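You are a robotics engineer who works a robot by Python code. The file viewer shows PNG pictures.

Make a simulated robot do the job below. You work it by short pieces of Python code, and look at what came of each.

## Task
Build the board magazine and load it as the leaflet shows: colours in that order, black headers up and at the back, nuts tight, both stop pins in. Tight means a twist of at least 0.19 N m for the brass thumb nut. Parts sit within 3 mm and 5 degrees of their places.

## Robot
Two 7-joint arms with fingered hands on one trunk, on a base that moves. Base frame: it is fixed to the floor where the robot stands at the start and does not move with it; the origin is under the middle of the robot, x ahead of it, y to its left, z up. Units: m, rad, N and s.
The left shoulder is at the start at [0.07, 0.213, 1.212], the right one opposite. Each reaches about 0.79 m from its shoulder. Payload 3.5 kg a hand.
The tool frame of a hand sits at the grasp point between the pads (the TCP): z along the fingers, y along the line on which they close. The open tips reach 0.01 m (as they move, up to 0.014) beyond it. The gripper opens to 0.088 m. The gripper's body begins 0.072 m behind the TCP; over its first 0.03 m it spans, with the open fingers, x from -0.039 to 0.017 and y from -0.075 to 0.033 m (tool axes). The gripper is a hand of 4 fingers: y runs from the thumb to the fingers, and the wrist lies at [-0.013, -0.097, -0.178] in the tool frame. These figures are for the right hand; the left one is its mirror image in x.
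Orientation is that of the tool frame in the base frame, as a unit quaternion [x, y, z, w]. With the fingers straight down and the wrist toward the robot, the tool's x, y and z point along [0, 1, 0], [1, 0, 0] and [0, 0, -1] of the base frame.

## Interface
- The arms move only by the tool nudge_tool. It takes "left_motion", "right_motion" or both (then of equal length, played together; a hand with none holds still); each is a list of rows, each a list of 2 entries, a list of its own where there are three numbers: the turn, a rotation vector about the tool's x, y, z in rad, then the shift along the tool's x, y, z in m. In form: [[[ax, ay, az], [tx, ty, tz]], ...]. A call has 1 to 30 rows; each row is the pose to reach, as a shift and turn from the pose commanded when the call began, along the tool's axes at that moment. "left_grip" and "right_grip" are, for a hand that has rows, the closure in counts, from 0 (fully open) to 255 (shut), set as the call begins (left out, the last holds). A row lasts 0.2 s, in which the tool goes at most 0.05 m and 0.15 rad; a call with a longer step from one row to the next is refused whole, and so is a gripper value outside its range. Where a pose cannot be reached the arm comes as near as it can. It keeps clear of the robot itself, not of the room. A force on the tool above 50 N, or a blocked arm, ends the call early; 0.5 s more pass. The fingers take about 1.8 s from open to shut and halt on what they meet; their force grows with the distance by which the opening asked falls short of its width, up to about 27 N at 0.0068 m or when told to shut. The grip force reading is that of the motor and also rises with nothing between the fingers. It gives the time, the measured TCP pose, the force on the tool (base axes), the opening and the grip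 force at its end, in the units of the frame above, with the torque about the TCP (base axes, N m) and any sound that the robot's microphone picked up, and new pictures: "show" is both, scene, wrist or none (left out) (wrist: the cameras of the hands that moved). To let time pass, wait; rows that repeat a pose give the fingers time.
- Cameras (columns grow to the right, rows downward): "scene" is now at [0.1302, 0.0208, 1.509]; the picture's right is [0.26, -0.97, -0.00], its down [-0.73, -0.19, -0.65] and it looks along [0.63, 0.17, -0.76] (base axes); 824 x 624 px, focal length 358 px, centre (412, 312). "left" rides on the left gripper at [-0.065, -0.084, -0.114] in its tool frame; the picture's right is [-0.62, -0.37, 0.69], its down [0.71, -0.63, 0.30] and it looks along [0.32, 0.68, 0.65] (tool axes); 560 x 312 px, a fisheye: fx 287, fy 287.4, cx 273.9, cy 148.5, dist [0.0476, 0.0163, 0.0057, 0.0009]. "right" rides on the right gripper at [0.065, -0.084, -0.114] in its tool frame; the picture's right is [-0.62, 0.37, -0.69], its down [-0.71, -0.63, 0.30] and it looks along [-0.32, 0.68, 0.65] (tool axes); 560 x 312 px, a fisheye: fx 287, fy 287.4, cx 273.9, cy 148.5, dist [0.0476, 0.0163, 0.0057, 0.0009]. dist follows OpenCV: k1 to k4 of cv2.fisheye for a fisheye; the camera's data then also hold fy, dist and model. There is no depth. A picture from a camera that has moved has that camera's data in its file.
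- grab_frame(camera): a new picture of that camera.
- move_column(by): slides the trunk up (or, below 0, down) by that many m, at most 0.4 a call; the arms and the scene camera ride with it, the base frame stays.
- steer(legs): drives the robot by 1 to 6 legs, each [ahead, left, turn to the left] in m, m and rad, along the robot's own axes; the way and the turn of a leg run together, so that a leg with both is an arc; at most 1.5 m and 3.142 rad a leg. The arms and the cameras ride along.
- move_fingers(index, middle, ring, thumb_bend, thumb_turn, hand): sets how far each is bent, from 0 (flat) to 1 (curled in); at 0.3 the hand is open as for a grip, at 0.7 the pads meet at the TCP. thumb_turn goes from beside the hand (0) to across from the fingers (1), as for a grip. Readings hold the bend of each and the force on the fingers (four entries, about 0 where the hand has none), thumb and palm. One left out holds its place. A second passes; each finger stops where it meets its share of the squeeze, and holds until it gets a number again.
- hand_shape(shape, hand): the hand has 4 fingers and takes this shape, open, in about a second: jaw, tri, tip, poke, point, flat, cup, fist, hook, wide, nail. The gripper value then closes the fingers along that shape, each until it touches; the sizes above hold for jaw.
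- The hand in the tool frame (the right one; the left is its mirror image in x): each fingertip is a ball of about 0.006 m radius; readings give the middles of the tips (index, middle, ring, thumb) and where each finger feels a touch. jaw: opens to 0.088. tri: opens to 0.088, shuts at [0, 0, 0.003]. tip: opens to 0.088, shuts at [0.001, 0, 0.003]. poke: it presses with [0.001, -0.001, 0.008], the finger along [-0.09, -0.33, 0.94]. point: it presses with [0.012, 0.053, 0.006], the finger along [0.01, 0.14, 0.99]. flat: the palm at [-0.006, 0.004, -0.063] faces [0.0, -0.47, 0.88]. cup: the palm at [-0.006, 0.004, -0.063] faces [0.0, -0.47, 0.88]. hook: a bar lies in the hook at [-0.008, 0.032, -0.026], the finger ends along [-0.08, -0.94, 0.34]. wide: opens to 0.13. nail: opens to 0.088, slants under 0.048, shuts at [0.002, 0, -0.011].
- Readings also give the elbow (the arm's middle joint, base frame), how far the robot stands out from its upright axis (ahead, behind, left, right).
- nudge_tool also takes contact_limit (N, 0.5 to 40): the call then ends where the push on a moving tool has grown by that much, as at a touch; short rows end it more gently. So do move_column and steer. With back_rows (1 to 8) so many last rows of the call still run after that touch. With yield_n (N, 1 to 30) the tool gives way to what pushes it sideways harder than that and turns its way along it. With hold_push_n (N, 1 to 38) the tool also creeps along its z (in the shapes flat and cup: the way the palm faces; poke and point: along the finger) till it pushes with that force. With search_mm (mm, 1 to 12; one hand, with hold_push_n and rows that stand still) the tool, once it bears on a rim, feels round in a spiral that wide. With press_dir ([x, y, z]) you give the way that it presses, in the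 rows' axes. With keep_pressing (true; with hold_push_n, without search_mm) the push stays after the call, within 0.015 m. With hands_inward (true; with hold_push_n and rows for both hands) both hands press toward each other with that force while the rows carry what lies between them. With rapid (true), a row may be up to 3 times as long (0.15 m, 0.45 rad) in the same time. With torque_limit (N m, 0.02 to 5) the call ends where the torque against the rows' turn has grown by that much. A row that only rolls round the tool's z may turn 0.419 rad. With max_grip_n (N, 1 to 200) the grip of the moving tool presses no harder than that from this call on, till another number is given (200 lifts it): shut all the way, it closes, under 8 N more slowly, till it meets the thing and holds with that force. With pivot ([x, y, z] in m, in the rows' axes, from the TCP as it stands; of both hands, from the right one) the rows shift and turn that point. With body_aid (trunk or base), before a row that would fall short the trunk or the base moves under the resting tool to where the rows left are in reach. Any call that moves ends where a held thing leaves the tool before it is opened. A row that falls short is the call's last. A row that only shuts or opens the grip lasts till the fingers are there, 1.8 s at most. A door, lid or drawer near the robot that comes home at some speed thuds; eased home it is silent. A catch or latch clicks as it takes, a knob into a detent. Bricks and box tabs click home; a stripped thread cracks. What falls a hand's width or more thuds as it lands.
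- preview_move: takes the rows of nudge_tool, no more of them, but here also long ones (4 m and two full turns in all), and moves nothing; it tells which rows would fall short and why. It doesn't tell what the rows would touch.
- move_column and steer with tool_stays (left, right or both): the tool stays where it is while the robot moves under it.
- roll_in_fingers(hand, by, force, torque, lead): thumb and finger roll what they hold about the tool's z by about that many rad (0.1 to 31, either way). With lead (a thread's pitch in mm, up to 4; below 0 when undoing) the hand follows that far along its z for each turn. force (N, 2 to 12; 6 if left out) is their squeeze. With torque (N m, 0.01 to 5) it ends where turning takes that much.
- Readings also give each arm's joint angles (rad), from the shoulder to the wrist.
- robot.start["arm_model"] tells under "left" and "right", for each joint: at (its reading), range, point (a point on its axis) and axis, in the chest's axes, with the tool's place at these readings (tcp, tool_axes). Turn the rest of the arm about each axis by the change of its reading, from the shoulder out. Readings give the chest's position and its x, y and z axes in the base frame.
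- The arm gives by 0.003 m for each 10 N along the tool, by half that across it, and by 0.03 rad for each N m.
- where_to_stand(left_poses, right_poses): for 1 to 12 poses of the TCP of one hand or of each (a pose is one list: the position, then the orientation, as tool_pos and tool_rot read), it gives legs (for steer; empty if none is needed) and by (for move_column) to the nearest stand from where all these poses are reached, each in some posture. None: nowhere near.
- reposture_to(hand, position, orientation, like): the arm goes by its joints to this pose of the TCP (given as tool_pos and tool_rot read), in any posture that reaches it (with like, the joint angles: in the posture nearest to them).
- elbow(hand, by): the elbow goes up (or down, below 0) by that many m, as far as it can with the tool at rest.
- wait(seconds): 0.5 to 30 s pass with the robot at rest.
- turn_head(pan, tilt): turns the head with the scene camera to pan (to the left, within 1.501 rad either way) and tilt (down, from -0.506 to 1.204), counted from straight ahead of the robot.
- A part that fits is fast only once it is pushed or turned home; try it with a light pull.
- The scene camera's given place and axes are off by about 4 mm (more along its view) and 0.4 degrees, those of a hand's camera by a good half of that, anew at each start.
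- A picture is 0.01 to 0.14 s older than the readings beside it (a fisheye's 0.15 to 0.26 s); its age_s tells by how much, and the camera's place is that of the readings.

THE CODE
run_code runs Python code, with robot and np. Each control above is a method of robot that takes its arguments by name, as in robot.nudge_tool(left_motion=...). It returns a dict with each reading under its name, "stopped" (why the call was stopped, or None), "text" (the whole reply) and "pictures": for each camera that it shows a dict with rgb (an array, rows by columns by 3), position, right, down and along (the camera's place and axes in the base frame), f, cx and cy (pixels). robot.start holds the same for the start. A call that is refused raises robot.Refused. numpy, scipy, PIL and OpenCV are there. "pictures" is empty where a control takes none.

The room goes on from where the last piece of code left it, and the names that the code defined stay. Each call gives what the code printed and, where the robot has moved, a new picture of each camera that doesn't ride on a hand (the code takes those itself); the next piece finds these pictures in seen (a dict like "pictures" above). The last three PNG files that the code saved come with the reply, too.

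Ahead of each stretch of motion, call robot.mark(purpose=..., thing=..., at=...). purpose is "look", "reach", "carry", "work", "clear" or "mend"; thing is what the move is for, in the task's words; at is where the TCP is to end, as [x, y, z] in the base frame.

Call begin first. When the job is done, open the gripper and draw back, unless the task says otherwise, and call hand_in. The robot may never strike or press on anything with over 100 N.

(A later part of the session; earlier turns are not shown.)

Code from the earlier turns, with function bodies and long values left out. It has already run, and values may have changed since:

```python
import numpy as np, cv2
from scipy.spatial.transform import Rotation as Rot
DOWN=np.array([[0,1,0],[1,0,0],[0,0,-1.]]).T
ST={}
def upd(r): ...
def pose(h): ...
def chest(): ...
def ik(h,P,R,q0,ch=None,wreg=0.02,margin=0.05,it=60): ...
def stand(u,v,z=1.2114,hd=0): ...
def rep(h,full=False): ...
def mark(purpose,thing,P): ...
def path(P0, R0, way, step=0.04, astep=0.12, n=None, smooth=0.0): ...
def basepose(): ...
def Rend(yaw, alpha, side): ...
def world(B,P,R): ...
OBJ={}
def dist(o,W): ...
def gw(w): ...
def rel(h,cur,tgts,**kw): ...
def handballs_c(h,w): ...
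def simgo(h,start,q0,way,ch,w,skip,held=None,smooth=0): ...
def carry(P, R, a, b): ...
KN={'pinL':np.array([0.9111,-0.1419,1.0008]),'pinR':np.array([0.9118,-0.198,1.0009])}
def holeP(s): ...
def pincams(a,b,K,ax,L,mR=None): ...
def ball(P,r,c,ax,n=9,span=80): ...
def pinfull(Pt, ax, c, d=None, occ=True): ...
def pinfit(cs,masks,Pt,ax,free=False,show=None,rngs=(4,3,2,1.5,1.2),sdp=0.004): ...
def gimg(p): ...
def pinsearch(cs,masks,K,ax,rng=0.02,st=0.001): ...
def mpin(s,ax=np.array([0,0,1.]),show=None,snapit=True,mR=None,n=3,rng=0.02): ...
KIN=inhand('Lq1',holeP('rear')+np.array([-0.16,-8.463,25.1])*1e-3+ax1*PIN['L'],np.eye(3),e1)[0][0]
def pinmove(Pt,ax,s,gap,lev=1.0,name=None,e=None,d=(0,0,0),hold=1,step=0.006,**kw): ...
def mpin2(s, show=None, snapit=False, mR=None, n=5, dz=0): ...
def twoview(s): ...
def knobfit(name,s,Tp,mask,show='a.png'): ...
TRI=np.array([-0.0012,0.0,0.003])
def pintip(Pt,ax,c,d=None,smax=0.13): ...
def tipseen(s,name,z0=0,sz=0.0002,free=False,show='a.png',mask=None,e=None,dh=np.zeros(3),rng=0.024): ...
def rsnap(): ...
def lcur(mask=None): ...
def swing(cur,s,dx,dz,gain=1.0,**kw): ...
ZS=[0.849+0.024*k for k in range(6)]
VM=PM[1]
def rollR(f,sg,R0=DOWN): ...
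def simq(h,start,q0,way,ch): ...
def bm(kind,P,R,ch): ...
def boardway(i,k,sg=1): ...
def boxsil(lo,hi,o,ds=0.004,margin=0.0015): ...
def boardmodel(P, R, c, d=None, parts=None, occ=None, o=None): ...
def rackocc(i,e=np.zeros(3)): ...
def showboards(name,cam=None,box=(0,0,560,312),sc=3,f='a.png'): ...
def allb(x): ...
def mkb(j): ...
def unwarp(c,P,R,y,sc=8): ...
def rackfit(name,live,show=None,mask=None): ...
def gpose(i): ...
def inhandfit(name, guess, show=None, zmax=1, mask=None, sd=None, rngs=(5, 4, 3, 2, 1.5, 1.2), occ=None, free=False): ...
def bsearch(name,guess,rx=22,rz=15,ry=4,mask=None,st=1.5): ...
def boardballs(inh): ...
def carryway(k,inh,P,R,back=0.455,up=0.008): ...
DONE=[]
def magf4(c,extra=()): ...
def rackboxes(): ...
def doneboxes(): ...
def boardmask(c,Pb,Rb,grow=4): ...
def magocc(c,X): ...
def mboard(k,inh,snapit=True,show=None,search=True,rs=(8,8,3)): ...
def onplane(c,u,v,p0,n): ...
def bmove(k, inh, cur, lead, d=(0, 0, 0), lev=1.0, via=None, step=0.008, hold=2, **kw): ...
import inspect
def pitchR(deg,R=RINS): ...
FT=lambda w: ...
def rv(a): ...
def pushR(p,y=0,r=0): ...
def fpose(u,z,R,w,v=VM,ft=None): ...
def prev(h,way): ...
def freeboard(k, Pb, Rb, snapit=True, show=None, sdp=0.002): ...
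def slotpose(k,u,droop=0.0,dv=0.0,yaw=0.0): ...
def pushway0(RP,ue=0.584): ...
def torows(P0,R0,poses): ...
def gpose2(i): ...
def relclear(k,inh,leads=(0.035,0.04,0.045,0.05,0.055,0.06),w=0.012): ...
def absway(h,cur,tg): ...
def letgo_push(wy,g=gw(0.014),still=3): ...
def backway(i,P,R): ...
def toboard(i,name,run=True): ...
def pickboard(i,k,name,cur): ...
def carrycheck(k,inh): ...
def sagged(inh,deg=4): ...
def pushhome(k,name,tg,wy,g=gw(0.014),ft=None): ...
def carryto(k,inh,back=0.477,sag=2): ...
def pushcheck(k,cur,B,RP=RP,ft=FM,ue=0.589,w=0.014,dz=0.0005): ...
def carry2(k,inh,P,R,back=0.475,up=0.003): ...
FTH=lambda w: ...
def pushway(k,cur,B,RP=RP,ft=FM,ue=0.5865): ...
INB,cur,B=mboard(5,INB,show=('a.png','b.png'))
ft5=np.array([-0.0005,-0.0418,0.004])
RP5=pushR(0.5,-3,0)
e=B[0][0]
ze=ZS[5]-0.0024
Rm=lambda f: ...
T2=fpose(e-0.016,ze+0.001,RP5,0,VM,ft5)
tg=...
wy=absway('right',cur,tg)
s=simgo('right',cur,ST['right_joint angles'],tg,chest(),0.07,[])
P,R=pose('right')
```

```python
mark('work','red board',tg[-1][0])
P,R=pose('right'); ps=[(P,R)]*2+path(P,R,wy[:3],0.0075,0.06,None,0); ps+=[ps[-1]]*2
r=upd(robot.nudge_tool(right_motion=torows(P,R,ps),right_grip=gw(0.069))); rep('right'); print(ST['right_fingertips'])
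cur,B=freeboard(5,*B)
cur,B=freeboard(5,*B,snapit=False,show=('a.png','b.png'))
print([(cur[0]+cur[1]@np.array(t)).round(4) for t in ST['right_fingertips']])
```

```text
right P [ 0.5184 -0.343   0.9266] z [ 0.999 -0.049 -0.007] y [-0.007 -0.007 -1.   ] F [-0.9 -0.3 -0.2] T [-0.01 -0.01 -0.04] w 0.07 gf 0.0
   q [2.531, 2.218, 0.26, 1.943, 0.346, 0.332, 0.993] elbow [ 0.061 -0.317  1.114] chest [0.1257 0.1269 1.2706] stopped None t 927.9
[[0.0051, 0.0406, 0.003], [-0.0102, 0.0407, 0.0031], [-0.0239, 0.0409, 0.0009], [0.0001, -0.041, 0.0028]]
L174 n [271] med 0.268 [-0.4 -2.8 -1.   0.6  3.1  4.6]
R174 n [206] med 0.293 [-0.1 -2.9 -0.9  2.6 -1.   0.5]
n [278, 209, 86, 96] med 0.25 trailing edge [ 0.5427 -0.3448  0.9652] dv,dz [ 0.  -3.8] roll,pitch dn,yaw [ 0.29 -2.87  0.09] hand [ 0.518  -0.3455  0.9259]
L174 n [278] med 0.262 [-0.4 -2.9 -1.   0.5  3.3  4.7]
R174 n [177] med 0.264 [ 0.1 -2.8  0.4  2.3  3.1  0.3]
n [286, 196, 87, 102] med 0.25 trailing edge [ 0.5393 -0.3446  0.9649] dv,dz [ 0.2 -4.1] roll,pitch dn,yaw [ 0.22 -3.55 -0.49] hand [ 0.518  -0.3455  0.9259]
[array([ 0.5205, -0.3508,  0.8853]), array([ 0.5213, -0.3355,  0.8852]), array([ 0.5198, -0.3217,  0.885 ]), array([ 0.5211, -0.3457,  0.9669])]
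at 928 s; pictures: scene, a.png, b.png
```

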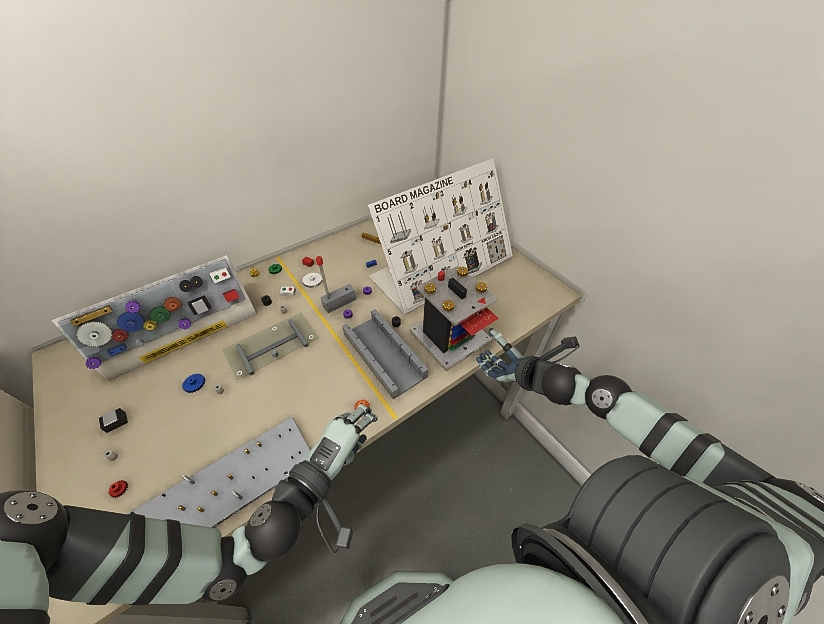

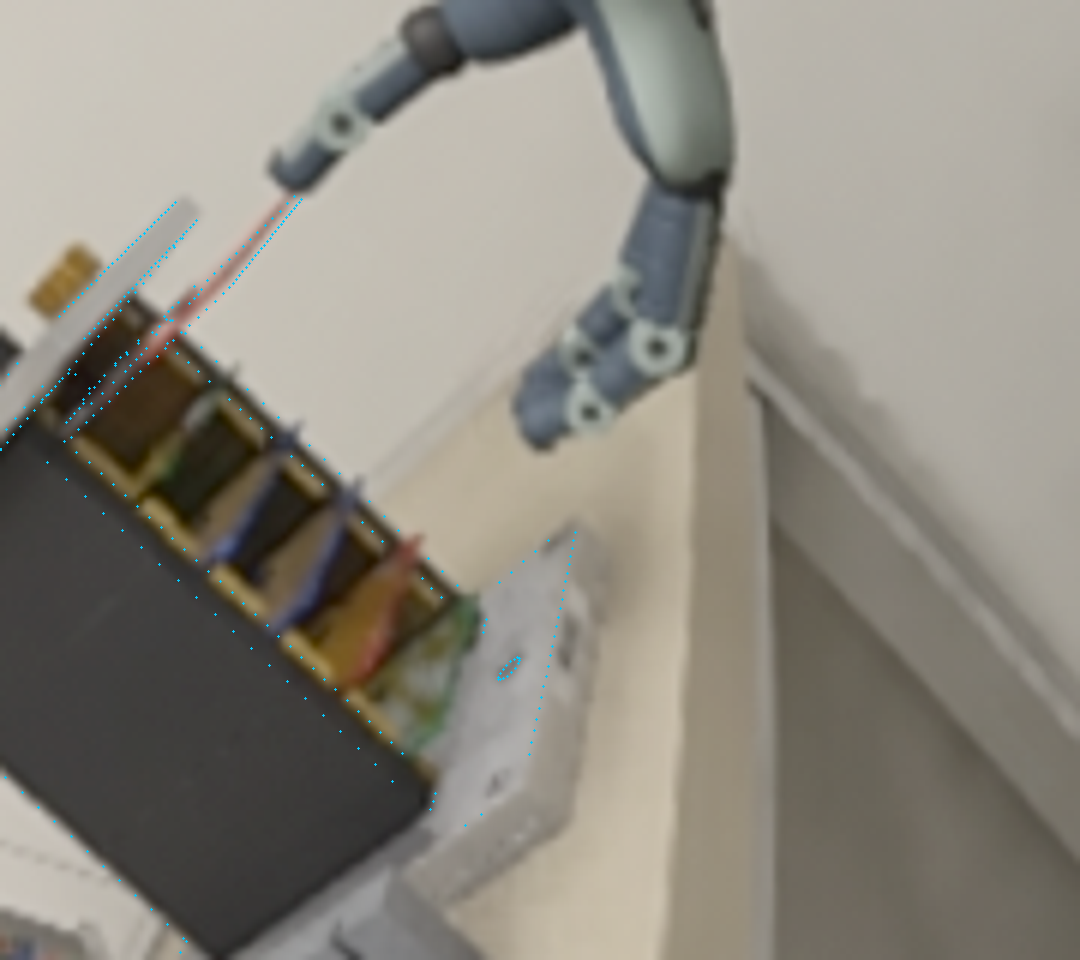

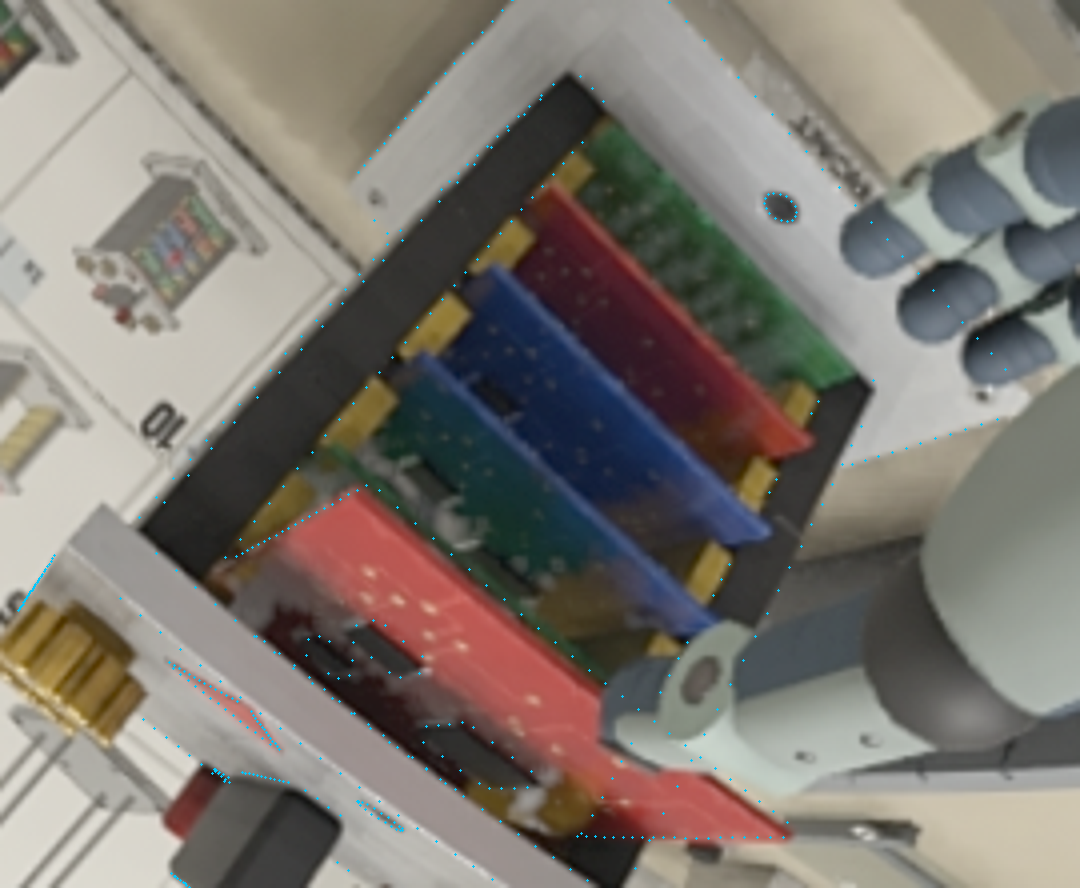

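```python
ft5=np.array(ST['right_fingertips'][3])
tg=[fpose(u,z,RP5,0,VM,ft5) for u,z in((0.533,0.9664),(0.556,0.968),(0.589,0.9684))]
r=rel('right',cur,tg,step=0.0045,raw=True,hold=1,contact_limit=3); rep('right'); print(ST['right_finger forces'])
P,R=pose('right'); ue=(P+R@ft5)[0]+0.006; print(ue)
cur,B=freeboard(5,*slotpose(5,min(ue,0.589)))
cur,B=freeboard(5,*B,snapit=False,show=('a.png','b.png'))
print([(cur[0]+cur[1]@np.array(t)).round(4) for t in ST['right_fingertips']])
```

```text
STOPPED stopped in row 17 (right hand): the force on the tool changed by as much as was asked; the commanded pose now lies on the row's line, as far along as the tool got
right P [ 0.5829 -0.3407  0.9279] z [ 0.998 -0.055 -0.005] y [-0.005 -0.005 -1.   ] F [-0.4 -0.2  0.9] T [ 0.02 -0.04  0.01] w 0.0687 gf 0.0
   q [2.894, 2.231, 0.038, 1.796, 0.421, 0.407, 1.004] elbow [ 0.121 -0.319  1.091] chest [0.1257 0.1271 1.2709] stopped stopped in row 17 (right hand): the force on the tool changed by as much as was asked; the commanded pose now lies on the row's line, as far along as the tool got t 931.8
[0.0, 0.0, 0.0, 0.1, 1.4, 0.0]
0.5918990249838024
L175 n [257] med 0.208 [-0.8 -1.8 -1.7 -0.   1.2  3.4]
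R175 n [159] med 0.242 [ 0.9 -2.6  1.6  3.2  4.7 -0.6]
n [260, 162, 11, 19] med 0.22 trailing edge [ 0.5865 -0.344   0.9704] dv,dz [0.8 1.4] roll,pitch dn,yaw [-0.38  0.99 -0.13] hand [ 0.583  -0.3432  0.9292]
L175 n [258] med 0.212 [-0.9 -1.7 -1.7 -0.2  1.4  3.6]
R175 n [158] med 0.24 [ 0.9 -2.6  1.6  3.2  4.8 -0.5]
n [260, 162, 11, 19] med 0.2 trailing edge [ 0.5874 -0.3438  0.9701] dv,dz [1.  1.1] roll,pitch dn,yaw [-0.41  0.68 -0.14] hand [ 0.5832 -0.3432  0.9292]
[array([ 0.5852, -0.3485,  0.8885]), array([ 0.5862, -0.3332,  0.8884]), array([ 0.5848, -0.3194,  0.8882]), array([ 0.5858, -0.344 ,  0.9719])]
at 932 s; pictures: scene, a.png, b.png
```

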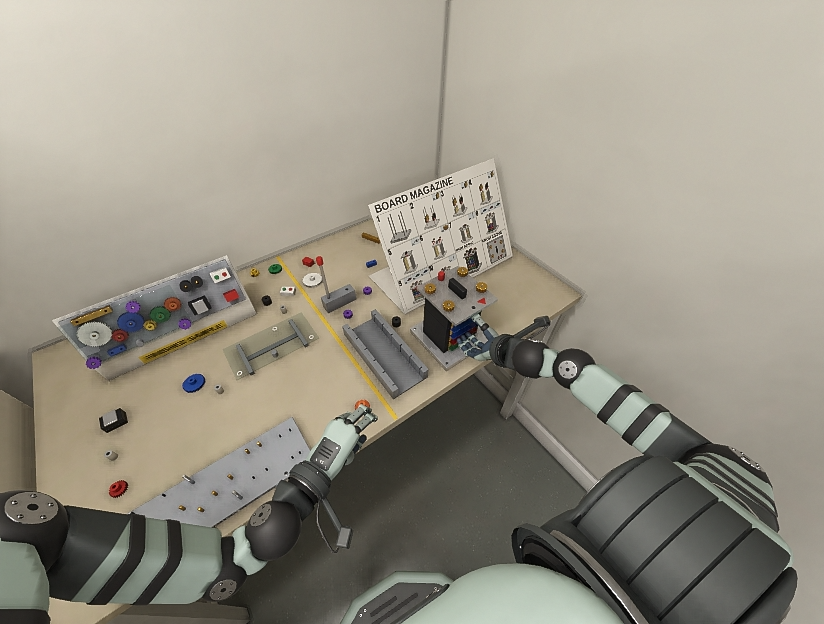

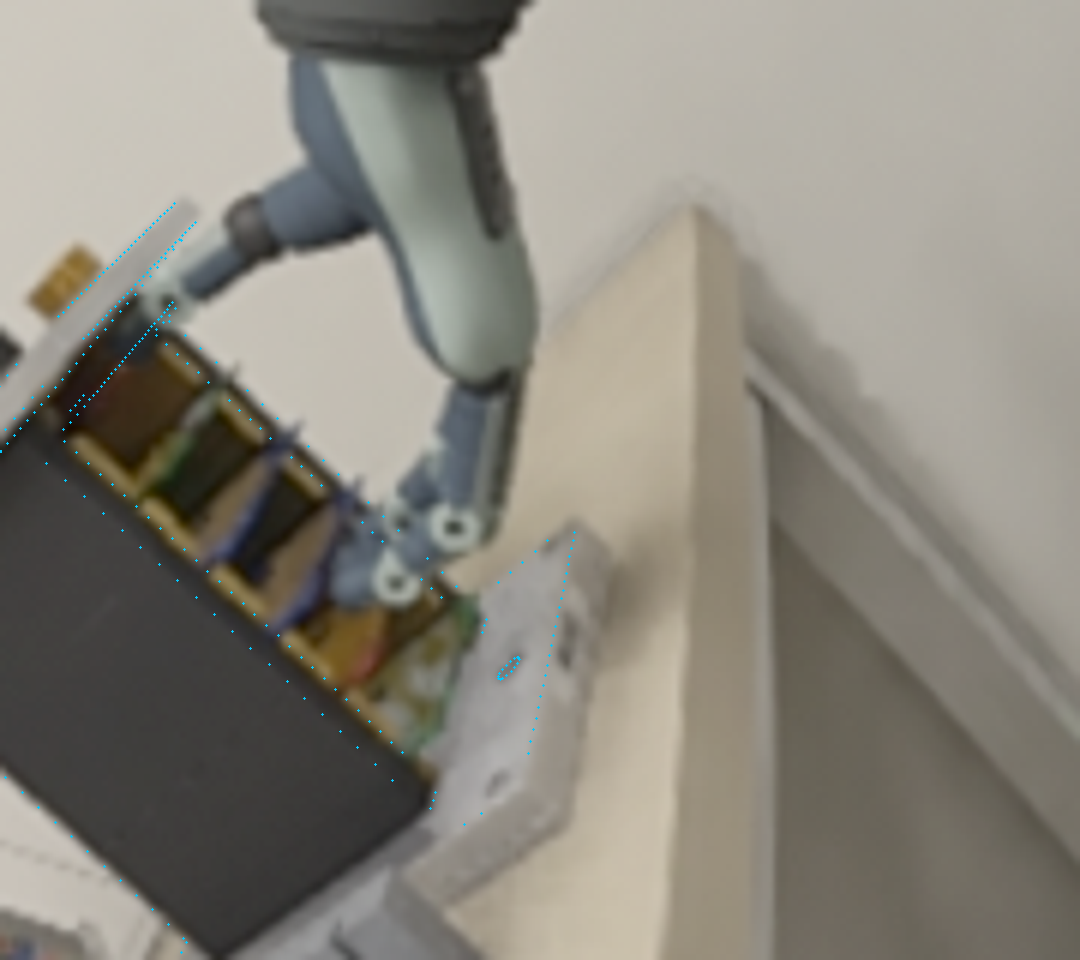

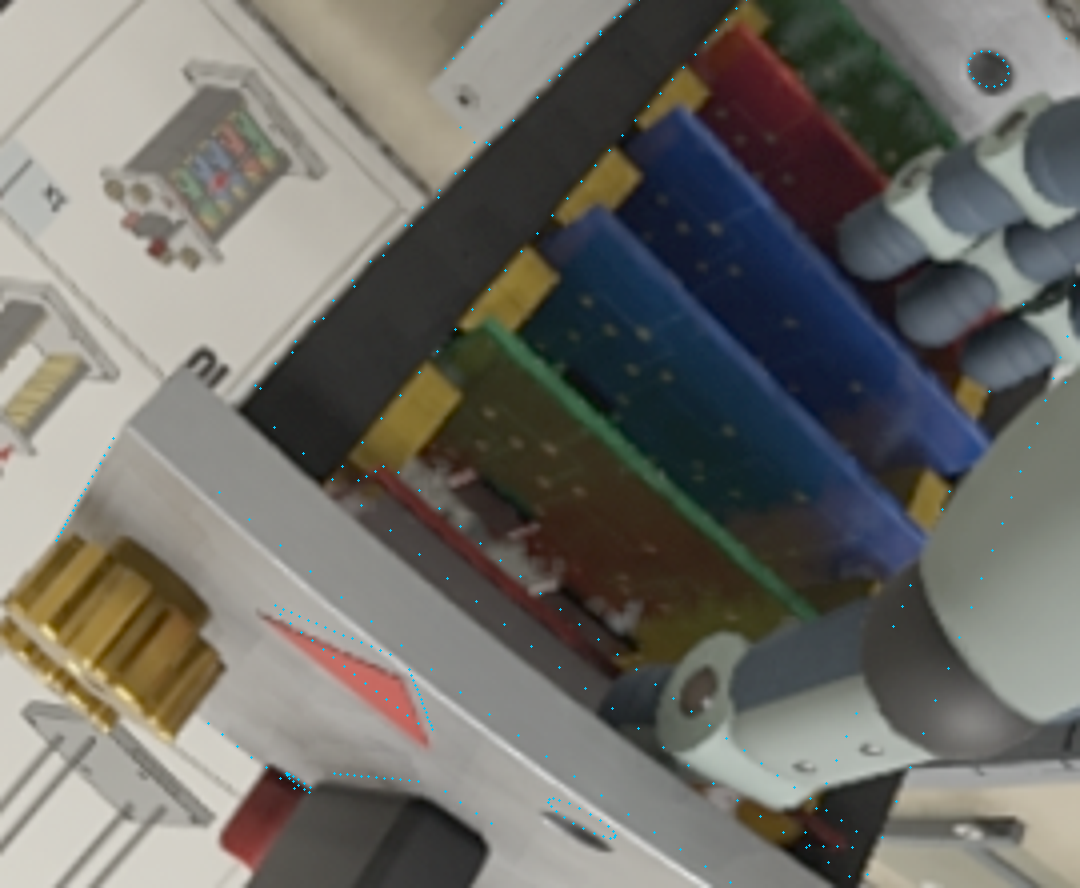

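```python
DONE.append(5); OBJ['in5']=('box',np.array([0.639,VM,ZS[5]]),np.array([0.05,0.04,0.0009]),np.eye(3))
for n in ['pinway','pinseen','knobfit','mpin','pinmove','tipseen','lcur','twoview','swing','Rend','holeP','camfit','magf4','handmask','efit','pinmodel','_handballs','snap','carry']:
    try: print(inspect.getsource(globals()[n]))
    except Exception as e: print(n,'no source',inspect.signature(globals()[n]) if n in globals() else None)
print(holeP('front'),KN,KIN,TRI)
```

```text
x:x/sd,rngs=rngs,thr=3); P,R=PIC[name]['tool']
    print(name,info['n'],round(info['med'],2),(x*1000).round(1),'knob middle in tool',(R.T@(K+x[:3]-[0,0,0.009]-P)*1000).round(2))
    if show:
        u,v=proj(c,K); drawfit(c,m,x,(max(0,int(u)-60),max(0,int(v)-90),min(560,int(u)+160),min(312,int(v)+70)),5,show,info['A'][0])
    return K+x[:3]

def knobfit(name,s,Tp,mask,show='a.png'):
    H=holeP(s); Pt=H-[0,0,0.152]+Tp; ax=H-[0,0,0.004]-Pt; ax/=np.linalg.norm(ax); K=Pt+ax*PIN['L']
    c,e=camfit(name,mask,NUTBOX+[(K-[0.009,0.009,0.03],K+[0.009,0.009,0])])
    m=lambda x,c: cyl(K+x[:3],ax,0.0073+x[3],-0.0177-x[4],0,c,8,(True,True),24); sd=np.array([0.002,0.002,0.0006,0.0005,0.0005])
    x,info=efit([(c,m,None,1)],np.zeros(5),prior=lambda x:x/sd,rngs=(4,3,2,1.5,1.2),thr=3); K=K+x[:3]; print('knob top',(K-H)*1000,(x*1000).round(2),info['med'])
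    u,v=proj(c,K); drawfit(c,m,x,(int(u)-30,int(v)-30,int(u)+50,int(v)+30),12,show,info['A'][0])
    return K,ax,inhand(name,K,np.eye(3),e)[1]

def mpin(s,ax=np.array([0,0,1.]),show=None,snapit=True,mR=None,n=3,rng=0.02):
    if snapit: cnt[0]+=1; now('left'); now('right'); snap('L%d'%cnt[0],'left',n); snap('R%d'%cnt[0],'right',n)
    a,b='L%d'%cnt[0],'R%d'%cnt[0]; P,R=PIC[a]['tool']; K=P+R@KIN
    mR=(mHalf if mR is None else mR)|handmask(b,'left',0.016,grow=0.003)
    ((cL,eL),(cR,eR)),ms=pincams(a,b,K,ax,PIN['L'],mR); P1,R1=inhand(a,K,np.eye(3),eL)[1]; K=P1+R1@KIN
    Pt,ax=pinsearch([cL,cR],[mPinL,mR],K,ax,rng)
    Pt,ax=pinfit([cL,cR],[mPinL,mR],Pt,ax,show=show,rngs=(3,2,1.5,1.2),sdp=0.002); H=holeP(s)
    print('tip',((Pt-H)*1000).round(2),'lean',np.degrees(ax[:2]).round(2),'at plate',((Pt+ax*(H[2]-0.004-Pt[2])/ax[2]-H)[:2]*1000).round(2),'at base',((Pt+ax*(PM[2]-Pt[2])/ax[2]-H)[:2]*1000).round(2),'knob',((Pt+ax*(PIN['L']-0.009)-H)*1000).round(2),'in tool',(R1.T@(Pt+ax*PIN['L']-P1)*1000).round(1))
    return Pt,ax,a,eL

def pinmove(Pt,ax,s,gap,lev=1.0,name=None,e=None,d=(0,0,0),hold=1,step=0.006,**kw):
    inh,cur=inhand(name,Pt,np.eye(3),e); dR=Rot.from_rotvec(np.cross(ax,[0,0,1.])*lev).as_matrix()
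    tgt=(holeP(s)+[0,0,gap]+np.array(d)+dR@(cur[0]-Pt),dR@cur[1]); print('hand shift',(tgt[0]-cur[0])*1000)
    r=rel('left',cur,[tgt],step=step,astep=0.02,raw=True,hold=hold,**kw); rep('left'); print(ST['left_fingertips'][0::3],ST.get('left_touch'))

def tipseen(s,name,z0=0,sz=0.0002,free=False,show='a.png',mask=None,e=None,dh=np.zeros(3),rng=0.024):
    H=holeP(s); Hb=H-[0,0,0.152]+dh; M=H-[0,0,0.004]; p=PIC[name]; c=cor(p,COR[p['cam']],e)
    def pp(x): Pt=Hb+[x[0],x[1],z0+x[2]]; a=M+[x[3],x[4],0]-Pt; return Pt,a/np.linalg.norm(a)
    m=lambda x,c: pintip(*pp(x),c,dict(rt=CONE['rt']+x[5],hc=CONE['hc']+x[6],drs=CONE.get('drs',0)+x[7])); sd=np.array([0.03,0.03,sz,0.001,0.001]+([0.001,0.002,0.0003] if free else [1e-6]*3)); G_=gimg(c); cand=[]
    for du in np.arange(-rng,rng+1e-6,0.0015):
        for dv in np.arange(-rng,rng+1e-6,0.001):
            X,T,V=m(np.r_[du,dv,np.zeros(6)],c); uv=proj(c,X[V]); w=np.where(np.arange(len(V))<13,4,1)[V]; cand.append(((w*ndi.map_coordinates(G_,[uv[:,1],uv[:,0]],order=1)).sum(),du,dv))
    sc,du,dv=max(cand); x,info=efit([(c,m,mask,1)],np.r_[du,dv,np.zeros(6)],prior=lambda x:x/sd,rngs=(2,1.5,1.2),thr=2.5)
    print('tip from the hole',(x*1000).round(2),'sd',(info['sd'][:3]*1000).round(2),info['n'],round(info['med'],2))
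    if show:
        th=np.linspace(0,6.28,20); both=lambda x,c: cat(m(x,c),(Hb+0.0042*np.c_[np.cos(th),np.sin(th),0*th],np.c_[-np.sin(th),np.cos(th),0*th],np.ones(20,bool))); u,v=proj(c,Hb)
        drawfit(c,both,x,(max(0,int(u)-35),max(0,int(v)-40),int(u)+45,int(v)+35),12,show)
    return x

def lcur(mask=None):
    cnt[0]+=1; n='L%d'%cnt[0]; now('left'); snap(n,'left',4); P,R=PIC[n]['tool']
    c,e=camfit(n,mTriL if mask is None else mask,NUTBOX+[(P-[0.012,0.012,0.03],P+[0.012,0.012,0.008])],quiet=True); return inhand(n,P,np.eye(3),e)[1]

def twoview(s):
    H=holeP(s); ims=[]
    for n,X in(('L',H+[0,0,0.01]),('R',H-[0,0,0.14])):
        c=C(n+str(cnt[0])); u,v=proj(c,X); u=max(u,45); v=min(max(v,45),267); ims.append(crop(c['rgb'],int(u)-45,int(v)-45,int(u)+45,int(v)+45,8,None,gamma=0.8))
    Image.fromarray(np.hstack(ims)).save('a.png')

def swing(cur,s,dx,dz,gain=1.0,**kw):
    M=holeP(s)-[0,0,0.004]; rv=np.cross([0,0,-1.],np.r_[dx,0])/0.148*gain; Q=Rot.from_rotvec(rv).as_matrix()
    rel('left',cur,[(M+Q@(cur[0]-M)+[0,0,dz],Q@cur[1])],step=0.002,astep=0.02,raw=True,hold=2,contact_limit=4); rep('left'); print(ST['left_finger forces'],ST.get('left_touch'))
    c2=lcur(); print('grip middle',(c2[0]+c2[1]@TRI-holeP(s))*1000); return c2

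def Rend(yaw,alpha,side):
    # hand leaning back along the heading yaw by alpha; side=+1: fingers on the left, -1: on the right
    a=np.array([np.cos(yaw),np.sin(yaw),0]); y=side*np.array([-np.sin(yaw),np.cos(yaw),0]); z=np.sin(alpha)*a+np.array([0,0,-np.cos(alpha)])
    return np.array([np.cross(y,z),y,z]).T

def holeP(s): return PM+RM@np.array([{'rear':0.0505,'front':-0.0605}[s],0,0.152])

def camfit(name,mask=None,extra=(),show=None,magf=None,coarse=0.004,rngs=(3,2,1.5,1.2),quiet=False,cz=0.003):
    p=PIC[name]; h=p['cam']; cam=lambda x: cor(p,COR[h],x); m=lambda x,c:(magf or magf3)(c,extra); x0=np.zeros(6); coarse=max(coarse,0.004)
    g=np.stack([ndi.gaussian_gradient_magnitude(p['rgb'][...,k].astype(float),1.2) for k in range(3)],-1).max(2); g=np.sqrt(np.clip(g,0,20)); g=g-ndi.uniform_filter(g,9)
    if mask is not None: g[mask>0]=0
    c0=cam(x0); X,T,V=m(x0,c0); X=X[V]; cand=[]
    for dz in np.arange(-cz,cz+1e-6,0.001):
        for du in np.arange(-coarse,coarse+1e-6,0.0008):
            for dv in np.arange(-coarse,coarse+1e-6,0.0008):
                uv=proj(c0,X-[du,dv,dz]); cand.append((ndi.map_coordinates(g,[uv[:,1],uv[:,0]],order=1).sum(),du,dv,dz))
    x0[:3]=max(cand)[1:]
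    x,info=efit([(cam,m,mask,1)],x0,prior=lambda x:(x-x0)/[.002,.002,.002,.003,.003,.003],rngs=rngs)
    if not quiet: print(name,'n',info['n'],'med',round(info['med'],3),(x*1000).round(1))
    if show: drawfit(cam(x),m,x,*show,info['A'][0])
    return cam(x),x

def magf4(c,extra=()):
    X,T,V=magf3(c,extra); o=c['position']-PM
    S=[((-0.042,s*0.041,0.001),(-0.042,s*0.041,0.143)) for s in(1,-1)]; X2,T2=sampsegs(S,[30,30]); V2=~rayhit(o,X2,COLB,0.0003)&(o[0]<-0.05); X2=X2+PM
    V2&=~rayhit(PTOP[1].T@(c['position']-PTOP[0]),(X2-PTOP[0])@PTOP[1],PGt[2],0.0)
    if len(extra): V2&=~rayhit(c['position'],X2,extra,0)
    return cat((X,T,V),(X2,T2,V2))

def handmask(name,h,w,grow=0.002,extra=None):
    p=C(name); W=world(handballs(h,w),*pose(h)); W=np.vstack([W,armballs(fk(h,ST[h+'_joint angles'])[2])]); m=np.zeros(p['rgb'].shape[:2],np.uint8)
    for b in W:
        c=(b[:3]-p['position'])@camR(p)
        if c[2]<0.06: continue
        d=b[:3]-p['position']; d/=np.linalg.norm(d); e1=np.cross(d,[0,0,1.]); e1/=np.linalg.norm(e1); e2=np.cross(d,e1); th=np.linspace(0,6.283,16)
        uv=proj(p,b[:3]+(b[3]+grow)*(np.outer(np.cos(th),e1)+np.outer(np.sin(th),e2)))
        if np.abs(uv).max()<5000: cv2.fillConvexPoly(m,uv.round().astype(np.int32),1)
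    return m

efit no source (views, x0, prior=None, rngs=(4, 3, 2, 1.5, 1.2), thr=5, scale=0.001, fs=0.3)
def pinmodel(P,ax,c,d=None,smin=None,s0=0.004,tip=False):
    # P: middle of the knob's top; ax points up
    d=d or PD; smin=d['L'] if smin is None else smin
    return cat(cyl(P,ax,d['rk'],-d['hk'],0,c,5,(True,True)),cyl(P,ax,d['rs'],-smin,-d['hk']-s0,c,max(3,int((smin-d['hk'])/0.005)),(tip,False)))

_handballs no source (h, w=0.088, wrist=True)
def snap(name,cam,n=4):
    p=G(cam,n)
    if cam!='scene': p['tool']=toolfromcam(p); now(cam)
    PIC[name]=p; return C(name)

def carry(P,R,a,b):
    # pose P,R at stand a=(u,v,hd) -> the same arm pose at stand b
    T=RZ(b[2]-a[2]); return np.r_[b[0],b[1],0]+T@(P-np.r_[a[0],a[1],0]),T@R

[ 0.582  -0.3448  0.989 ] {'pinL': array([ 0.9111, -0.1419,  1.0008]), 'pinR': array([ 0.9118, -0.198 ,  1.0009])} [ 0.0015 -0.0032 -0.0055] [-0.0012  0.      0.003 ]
at 932 s; pictures: none, as the robot has not moved
```

```python
TRIR=np.array([0.0002,0,0.003])
def pinwayR(Rp,Rq,P,R):
    Gp=KN['pinL']-[0,0,0.0075]-Rp@TRIR; H=holeP('front')+[0,0,0.0102]-Rq@TRIR
    mid=lambda A,B_,f: Rot.from_rotvec(Rot.from_matrix(B_@A.T).as_rotvec()*f).as_matrix()@A
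    w0=[(np.array([0.522,P[1],P[2]+0.002]),R),(np.array([0.50,-0.30,1.0]),mid(R,Rp,0.3)),(np.array([0.56,-0.23,1.07]),mid(R,Rp,0.7))]
    w1=[(np.array([0.70,-0.175,1.08]),Rp),(Gp+[-0.02,0,0.06],Rp),(Gp+[0,0,0.03],Rp),(Gp,Rp)]
    w2=[(Gp+[0,0,0.06],Rp),(Gp+[-0.04,-0.005,0.13],Rp),(H+[0.05,0.12,0.20],mid(Rp,Rq,0.7)),(H+[0,0.02,0.195],Rq),(H+[0,0,0.175],Rq)]
    return w0,w1,w2,[(H,Rq)]
P,R=pose('right'); q0=ST['right_joint angles']; p0,h0=basepose()
for fw,dv in ((0.08,0),(0.12,0),(0.16,0),(0.12,-0.06)):
    ch=stand(p0[0]+fw+0.005,p0[1]+dv-0.005,1.2714,h0)
    for yp,ap,yq in ((0,12,0),(20,12,20),(40,12,40),(60,10,60),(0,22,0),(30,22,30)):
        Rp=Rend(np.radians(yp),np.radians(ap),1); Rq=Rend(np.radians(yq),np.radians(ap),1); w0,w1,w2,w3=pinwayR(Rp,Rq,P,R)
        s0=simgo('right',(P,R),q0,w0,chest(),0.03,[]); q=ik('right',*w0[-1],s0[0],ch)[0]
        s1=simgo('right',w0[-1],q,w1,ch,0.03,['pinL']); s2=simgo('right',w1[-1],s1[0],w2,ch,0.016,['pinL']); s3=simgo('right',w2[-1],s2[0],w3,ch,0.016,['pinL'])
        print(fw,dv,yp,ap,[(s[1],s[2]) for s in(s0,s1,s2,s3)].__repr__().replace('np.float64',''),s1[0].round(2),s3[0].round(2),min((v[0],k) for k,v in s3[3].items() if k!='tplate'))
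```

```text
0.08 0 0 12 [((0.053), (0.05)), ((0.1841), (0.05)), ((0.183), (0.05)), ((0.0122), (0.05))] [ 1.66  0.12  1.5   0.08  1.15 -0.67  2.95] [ 1.6   1.23  1.44  1.2   1.38 -0.72  2.95] (0.005, 'thandle')
0.08 0 20 12 [((0.0034), (0.05)), ((0.2121), (0.05)), ((0.2109), (0.05)), ((0.0001), (0.22))] [ 1.73  0.21  1.21  0.48  1.02 -0.92  2.95] [ 2.    0.94  0.52  1.13  1.04 -1.18  2.78] (0.009, 'nutFL')
0.08 0 40 12 [((0.0002), (0.07)), ((0.2162), (0.05)), ((0.2149), (0.05)), ((0.0), (0.22))] [ 1.75  0.07  0.74  0.48  0.75 -1.35  2.95] [ 1.98  0.7   0.21  1.05  0.86 -1.43  2.56] (0.011, 'nutFL')
0.08 0 60 10 [((0.0002), (0.17)), ((0.1951), (0.05)), ((0.1934), (0.05)), ((0.0), (0.22))] [ 1.74  0.04  0.46  0.54  0.49 -1.46  2.95] [ 2.01  0.51 -0.1   1.12  0.3  -1.49  2.71] (0.011, 'thandle')
0.08 0 0 22 [((0.0376), (0.05)), ((0.1239), (0.05)), ((0.1208), (0.05)), ((0.0169), (0.05))] [ 1.55  0.32  1.69  0.44  1.06 -0.48  2.95] [ 1.2   1.37  1.91  1.37  1.28 -0.63  2.95] (0.006, 'thandle')
0.08 0 30 22 [((0.0002), (0.05)), ((0.1736), (0.05)), ((0.1726), (0.05)), ((0.0001), (0.31))] [ 1.69  0.21  1.03  0.48  0.8  -1.13  2.95] [ 2.    0.95  0.49  1.11  1.02 -1.26  2.52] (0.012, 'nutFL')
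0.12 0 0 12 [((0.053), (0.05)), ((0.4056), (0.05)), ((0.4142), (0.05)), ((0.0194), (0.05))] [ 2.92  2.07 -0.    1.95  0.62  0.02  2.95] [ 1.45  1.37  1.63  1.36  1.42 -0.66  2.95] (0.005, 'thandle')
0.12 0 20 12 [((0.0034), (0.05)), ((0.1588), (0.05)), ((0.157), (0.05)), ((0.0002), (0.14))] [ 1.71  0.22  1.15  0.48  1.07 -0.99  2.95] [ 2.17  1.07  0.43  1.33  1.05 -1.08  2.8 ] (0.009, 'nutFL')
0.12 0 40 12 [((0.0002), (0.07)), ((0.1671), (0.05)), ((0.1654), (0.05)), ((0.0001), (0.3))] [ 1.73  0.08  0.69  0.48  0.77 -1.4   2.95] [ 2.09  0.82  0.24  1.22  1.02 -1.28  2.45] (0.011, 'nutFL')
0.12 0 60 10 [((0.0002), (0.17)), ((0.1548), (0.05)), ((0.1528), (0.05)), ((0.0), (0.32))] [ 1.73  0.04  0.42  0.53  0.5  -1.53  2.95] [ 2.13  0.55 -0.15  1.32  0.39 -1.37  2.62] (0.011, 'thandle')
0.12 0 0 22 [((0.0376), (0.05)), ((0.3764), (0.05)), ((0.3849), (0.05)), ((0.0216), (0.05))] [2.92 2.25 0.28 2.02 0.92 0.09 2.95] [ 0.6   1.48  2.52  1.51  1.28 -0.62  2.95] (0.006, 'thandle')
0.12 0 30 22 [((0.0002), (0.05)), ((0.1237), (0.05)), ((0.1221), (0.05)), ((0.0002), (0.19))] [ 1.67  0.22  0.99  0.48  0.83 -1.19  2.95] [ 2.16  1.08  0.4   1.3   1.04 -1.16  2.52] (0.012, 'nutFL')
0.16 0 0 12 [((0.053), (0.05)), ((0.3776), (0.05)), ((0.3887), (0.05)), ((0.0226), (0.05))] [2.92 2.3  0.32 2.02 1.06 0.12 2.95] [ 1.17  1.51  1.92  1.5   1.42 -0.66  2.95] (0.005, 'thandle')
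0.16 0 20 12 [((0.0034), (0.05)), ((0.1019), (0.05)), ((0.0992), (0.05)), ((0.0001), (0.11))] [ 1.67  0.23  1.09  0.48  1.12 -1.07  2.95] [ 2.4   1.17  0.22  1.49  1.04 -1.01  2.8 ] (0.009, 'nutFL')
0.16 0 40 12 [((0.0002), (0.07)), ((0.1161), (0.05)), ((0.1139), (0.05)), ((0.0001), (0.28))] [ 1.7   0.1   0.64  0.48  0.8  -1.46  2.95] [ 2.24  0.93  0.16  1.4   1.04 -1.16  2.45] (0.011, 'nutFL')
0.16 0 60 10 [((0.0002), (0.17)), ((0.1172), (0.05)), ((0.1148), (0.05)), ((0.0), (0.4))] [ 1.69  0.02  0.36  0.48  0.5  -1.64  2.95] [ 2.23  0.61 -0.18  1.49  0.51 -1.26  2.51] (0.011, 'thandle')
0.16 0 0 22 [((0.0376), (0.05)), ((0.3391), (0.05)), ((0.3482), (0.05)), ((0.0434), (0.05))] [2.92 2.34 0.32 2.07 1.   0.12 2.95] [ 2.48  1.71  0.68  1.63  1.34 -0.59  2.92] (0.006, 'thandle')
0.16 0 30 22 [((0.0002), (0.05)), ((0.0709), (0.05)), ((0.0684), (0.05)), ((0.0001), (0.13))] [ 1.64  0.25  0.94  0.48  0.87 -1.25  2.95] [ 2.39  1.18  0.2   1.45  1.05 -1.09  2.51] (0.012, 'nutFL')
0.12 -0.06 0 12 [((0.053), (0.05)), ((0.1698), (0.05)), ((0.1605), (0.05)), ((0.0674), (0.05))] [ 1.59  0.    1.61  0.08  1.24 -0.6   2.95] [ 1.14  1.35  1.96  1.44  1.42 -0.65  2.95] (0.005, 'thandle')
0.12 -0.06 20 12 [((0.0034), (0.05)), ((0.1622), (0.05)), ((0.1552), (0.05)), ((0.0002), (0.05))] [ 1.65 -0.05  0.99  0.08  1.1  -1.2   2.95] [ 2.05  1.22  0.8   1.57  1.17 -0.83  2.95] (0.009, 'nutFL')
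0.12 -0.06 40 12 [((0.0002), (0.07)), ((0.1681), (0.05)), ((0.1666), (0.05)), ((0.0002), (0.14))] [ 1.59 -0.15  0.57  0.08  0.83 -1.62  2.95] [ 2.14  0.93  0.46  1.48  1.07 -1.05  2.65] (0.011, 'nutFL')
0.12 -0.06 60 10 [((0.0002), (0.17)), ((0.1667), (0.05)), ((0.1646), (0.05)), ((0.0), (0.42))] [ 1.72 -0.08  0.47  0.48  0.57 -1.56  2.95] [ 2.18  0.6   0.1   1.5   0.71 -1.21  2.57] (0.011, 'thandle')
0.12 -0.06 0 22 [((0.0376), (0.05)), ((0.149), (0.05)), ((0.1465), (0.05)), ((0.0703), (0.05))] [ 1.51  0.06  1.69  0.08  1.15 -0.56  2.95] [ 0.65  1.39  2.52  1.55  1.37 -0.58  2.95] (0.006, 'thandle')
0.12 -0.06 30 22 [((0.0002), (0.05)), ((0.1194), (0.05)), ((0.1182), (0.05)), ((0.0), (0.1))] [ 1.58 -0.04  0.87  0.08  0.88 -1.39  2.95] [ 2.25  1.19  0.47  1.59  0.96 -0.96  2.78] (0.012, 'nutFL')
at 932 s; pictures: none, as the robot has not moved
```

```python
def pinwayR(Rp,Rq,P,R):
    Gp=KN['pinL']-[0,0,0.0075]-Rp@TRIR; H=holeP('front')+[0,0,0.0102]-Rq@TRIR
    mid=lambda A,B_,f: Rot.from_rotvec(Rot.from_matrix(B_@A.T).as_rotvec()*f).as_matrix()@A
    w0=[(np.array([0.522,P[1],P[2]+0.002]),R),(np.array([0.472,-0.32,0.97]),rollR(0.87,1)),(np.array([0.495,-0.245,1.02]),rollR(0.5,1)),(np.array([0.62,-0.17,1.05]),rollR(0.12,1))]
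    w1=[(Gp+[-0.03,0,0.06],Rp),(Gp+[0,0,0.03],Rp),(Gp,Rp)]
    w2=[(Gp+[0,0,0.06],Rp),(Gp+[-0.04,-0.005,0.13],Rp),(H+[0.05,0.12,0.20],mid(Rp,Rq,0.7)),(H+[0,0.02,0.195],Rq),(H+[0,0,0.175],Rq)]
    return w0,w1,w2,[(H,Rq)]
for fw,dv,dh in ((0.10,0,0),(0.13,0,0),(0.12,-0.04,0)):
    ch=stand(p0[0]+fw+0.005,p0[1]+dv-0.005,1.2714,h0+dh)
    for yp,yq in ((0,30),(0,45),(0,60),(-15,-50)):
        Rp=rv([0,0,yp])@DOWN; Rq=rv([0,0,yq])@DOWN; w0,w1,w2,w3=pinwayR(Rp,Rq,P,R)
        s0=simgo('right',(P,R),q0,w0,chest(),0.03,[]); Pc,Rc=carry(*w0[-1],(*p0,h0),(p0[0]+fw,p0[1]+dv,h0+dh))
        s1=simgo('right',(Pc,Rc),s0[0],w1,ch,0.03,['pinL']); s2=simgo('right',w1[-1],s1[0],w2,ch,0.016,['pinL']); s3=simgo('right',w2[-1],s2[0],w3,ch,0.016,['pinL'])
        print(fw,dv,yp,yq,[(s[1],s[2]) for s in(s0,s1,s2,s3)].__repr__().replace('np.float64',''),s1[0].round(2),s2[0].round(2),s3[0].round(2),sorted((v[0],k) for k,v in s3[3].items() if k!='tplate')[:2])
print(ST['stands out'])
```

```text
0.1 0 0 30 [((0.0003), (0.17)), ((0.0002), (0.62)), ((0.0), (0.05)), ((0.0001), (0.08))] [ 1.69  0.22  0.84  0.75  0.56 -0.2  -0.86] [ 2.85  1.47  0.76  1.7   1.41 -0.42 -1.9 ] [ 2.64  1.67  0.48  1.76  0.99 -0.22 -2.04] [(-0.004, 'thandle'), (0.016, 'nutFL')]
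0.1 0 0 45 [((0.0003), (0.17)), ((0.0002), (0.62)), ((0.0001), (0.09)), ((0.0001), (0.13))] [ 1.69  0.22  0.84  0.75  0.56 -0.2  -0.86] [ 2.81  1.35  0.65  1.56  1.37 -0.65 -2.19] [ 2.5   1.49  0.45  1.65  0.88 -0.48 -2.22] [(-0.008, 'thandle'), (0.014, 'nutFL')]
0.1 0 0 60 [((0.0003), (0.17)), ((0.0002), (0.62)), ((0.0001), (0.15)), ((0.0001), (0.2))] [ 1.69  0.22  0.84  0.75  0.56 -0.2  -0.86] [ 2.76  1.17  0.49  1.43  1.3  -0.92 -2.49] [ 2.35  1.33  0.46  1.53  0.82 -0.71 -2.43] [(-0.007, 'thandle'), (0.015, 'nutFL')]
0.1 0 -15 -50 [((0.0003), (0.17)), ((0.0002), (0.55)), ((0.0136), (0.05)), ((0.0028), (0.05))] [ 1.68  0.14  0.84  0.71  0.71 -0.1  -0.62] [ 2.92  1.03  0.45  2.11  1.42  0.1  -0.06] [ 2.47  1.17  0.33  2.15  1.07  0.58 -0.04] [(0.007, 'thandle'), (0.014, 'nutFR')]
0.13 0 0 30 [((0.0003), (0.17)), ((0.0001), (0.64)), ((0.0308), (0.05)), ((0.0266), (0.05))] [ 1.76  0.35  0.87  1.04  0.58 -0.05 -0.82] [ 2.92  1.46  0.67  1.7   1.42 -0.45 -1.91] [ 2.66  1.85  0.64  1.82  1.22 -0.14 -2.13] [(-0.004, 'thandle'), (0.016, 'nutFL')]
0.13 0 0 45 [((0.0003), (0.17)), ((0.0001), (0.64)), ((0.0206), (0.05)), ((0.0148), (0.05))] [ 1.76  0.35  0.87  1.04  0.58 -0.05 -0.82] [ 2.92  1.37  0.56  1.58  1.42 -0.66 -2.22] [ 2.83  1.73  0.39  1.68  1.23 -0.34 -2.38] [(-0.008, 'thandle'), (0.014, 'nutFL')]
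0.13 0 0 60 [((0.0003), (0.17)), ((0.0001), (0.64)), ((0.0051), (0.05)), ((0.0002), (0.05))] [ 1.76  0.35  0.87  1.04  0.58 -0.05 -0.82] [ 2.92  1.26  0.43  1.51  1.42 -0.87 -2.53] [ 2.61  1.45  0.3   1.61  0.97 -0.65 -2.51] [(-0.007, 'thandle'), (0.015, 'nutFL')]
0.13 0 -15 -50 [((0.0003), (0.17)), ((0.0001), (0.62)), ((0.0435), (0.05)), ((0.0322), (0.05))] [ 1.76  0.27  0.88  1.02  0.73  0.05 -0.56] [2.92 0.99 0.42 2.16 1.42 0.09 0.01] [ 2.64  1.32  0.24  2.25  1.18  0.64 -0.07] [(0.007, 'thandle'), (0.014, 'nutFR')]
0.12 -0.04 0 30 [((0.0003), (0.17)), ((0.0001), (0.63)), ((0.0116), (0.05)), ((0.0084), (0.05))] [ 1.74  0.24  0.88  0.98  0.61 -0.05 -0.77] [ 2.92  1.52  0.75  1.9   1.42 -0.39 -1.72] [ 2.73  1.85  0.54  1.95  1.18 -0.06 -1.99] [(-0.004, 'thandle'), (0.016, 'nutFL')]
0.12 -0.04 0 45 [((0.0003), (0.17)), ((0.0001), (0.63)), ((0.0023), (0.05)), ((0.0002), (0.06))] [ 1.74  0.24  0.88  0.98  0.61 -0.05 -0.77] [ 2.92  1.45  0.68  1.79  1.42 -0.57 -2.03] [ 2.73  1.68  0.41  1.84  1.08 -0.3  -2.2 ] [(-0.008, 'thandle'), (0.014, 'nutFL')]
0.12 -0.04 0 60 [((0.0003), (0.17)), ((0.0001), (0.63)), ((0.0001), (0.05)), ((0.0001), (0.08))] [ 1.74  0.24  0.88  0.98  0.61 -0.05 -0.77] [ 2.8   1.34  0.68  1.66  1.41 -0.76 -2.34] [ 2.47  1.47  0.48  1.74  0.94 -0.55 -2.38] [(-0.007, 'thandle'), (0.015, 'nutFL')]
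0.12 -0.04 -15 -50 [((0.0003), (0.17)), ((0.0001), (0.56)), ((0.0214), (0.05)), ((0.0088), (0.05))] [ 1.74  0.16  0.88  0.93  0.76  0.03 -0.51] [2.92 0.93 0.48 2.28 1.42 0.04 0.17] [2.43 1.05 0.35 2.32 1.14 0.62 0.24] [(0.007, 'thandle'), (0.014, 'nutFR')]
[0.526, 0.265, 0.321, 0.518]
at 932 s; pictures: none, as the robot has not moved
```

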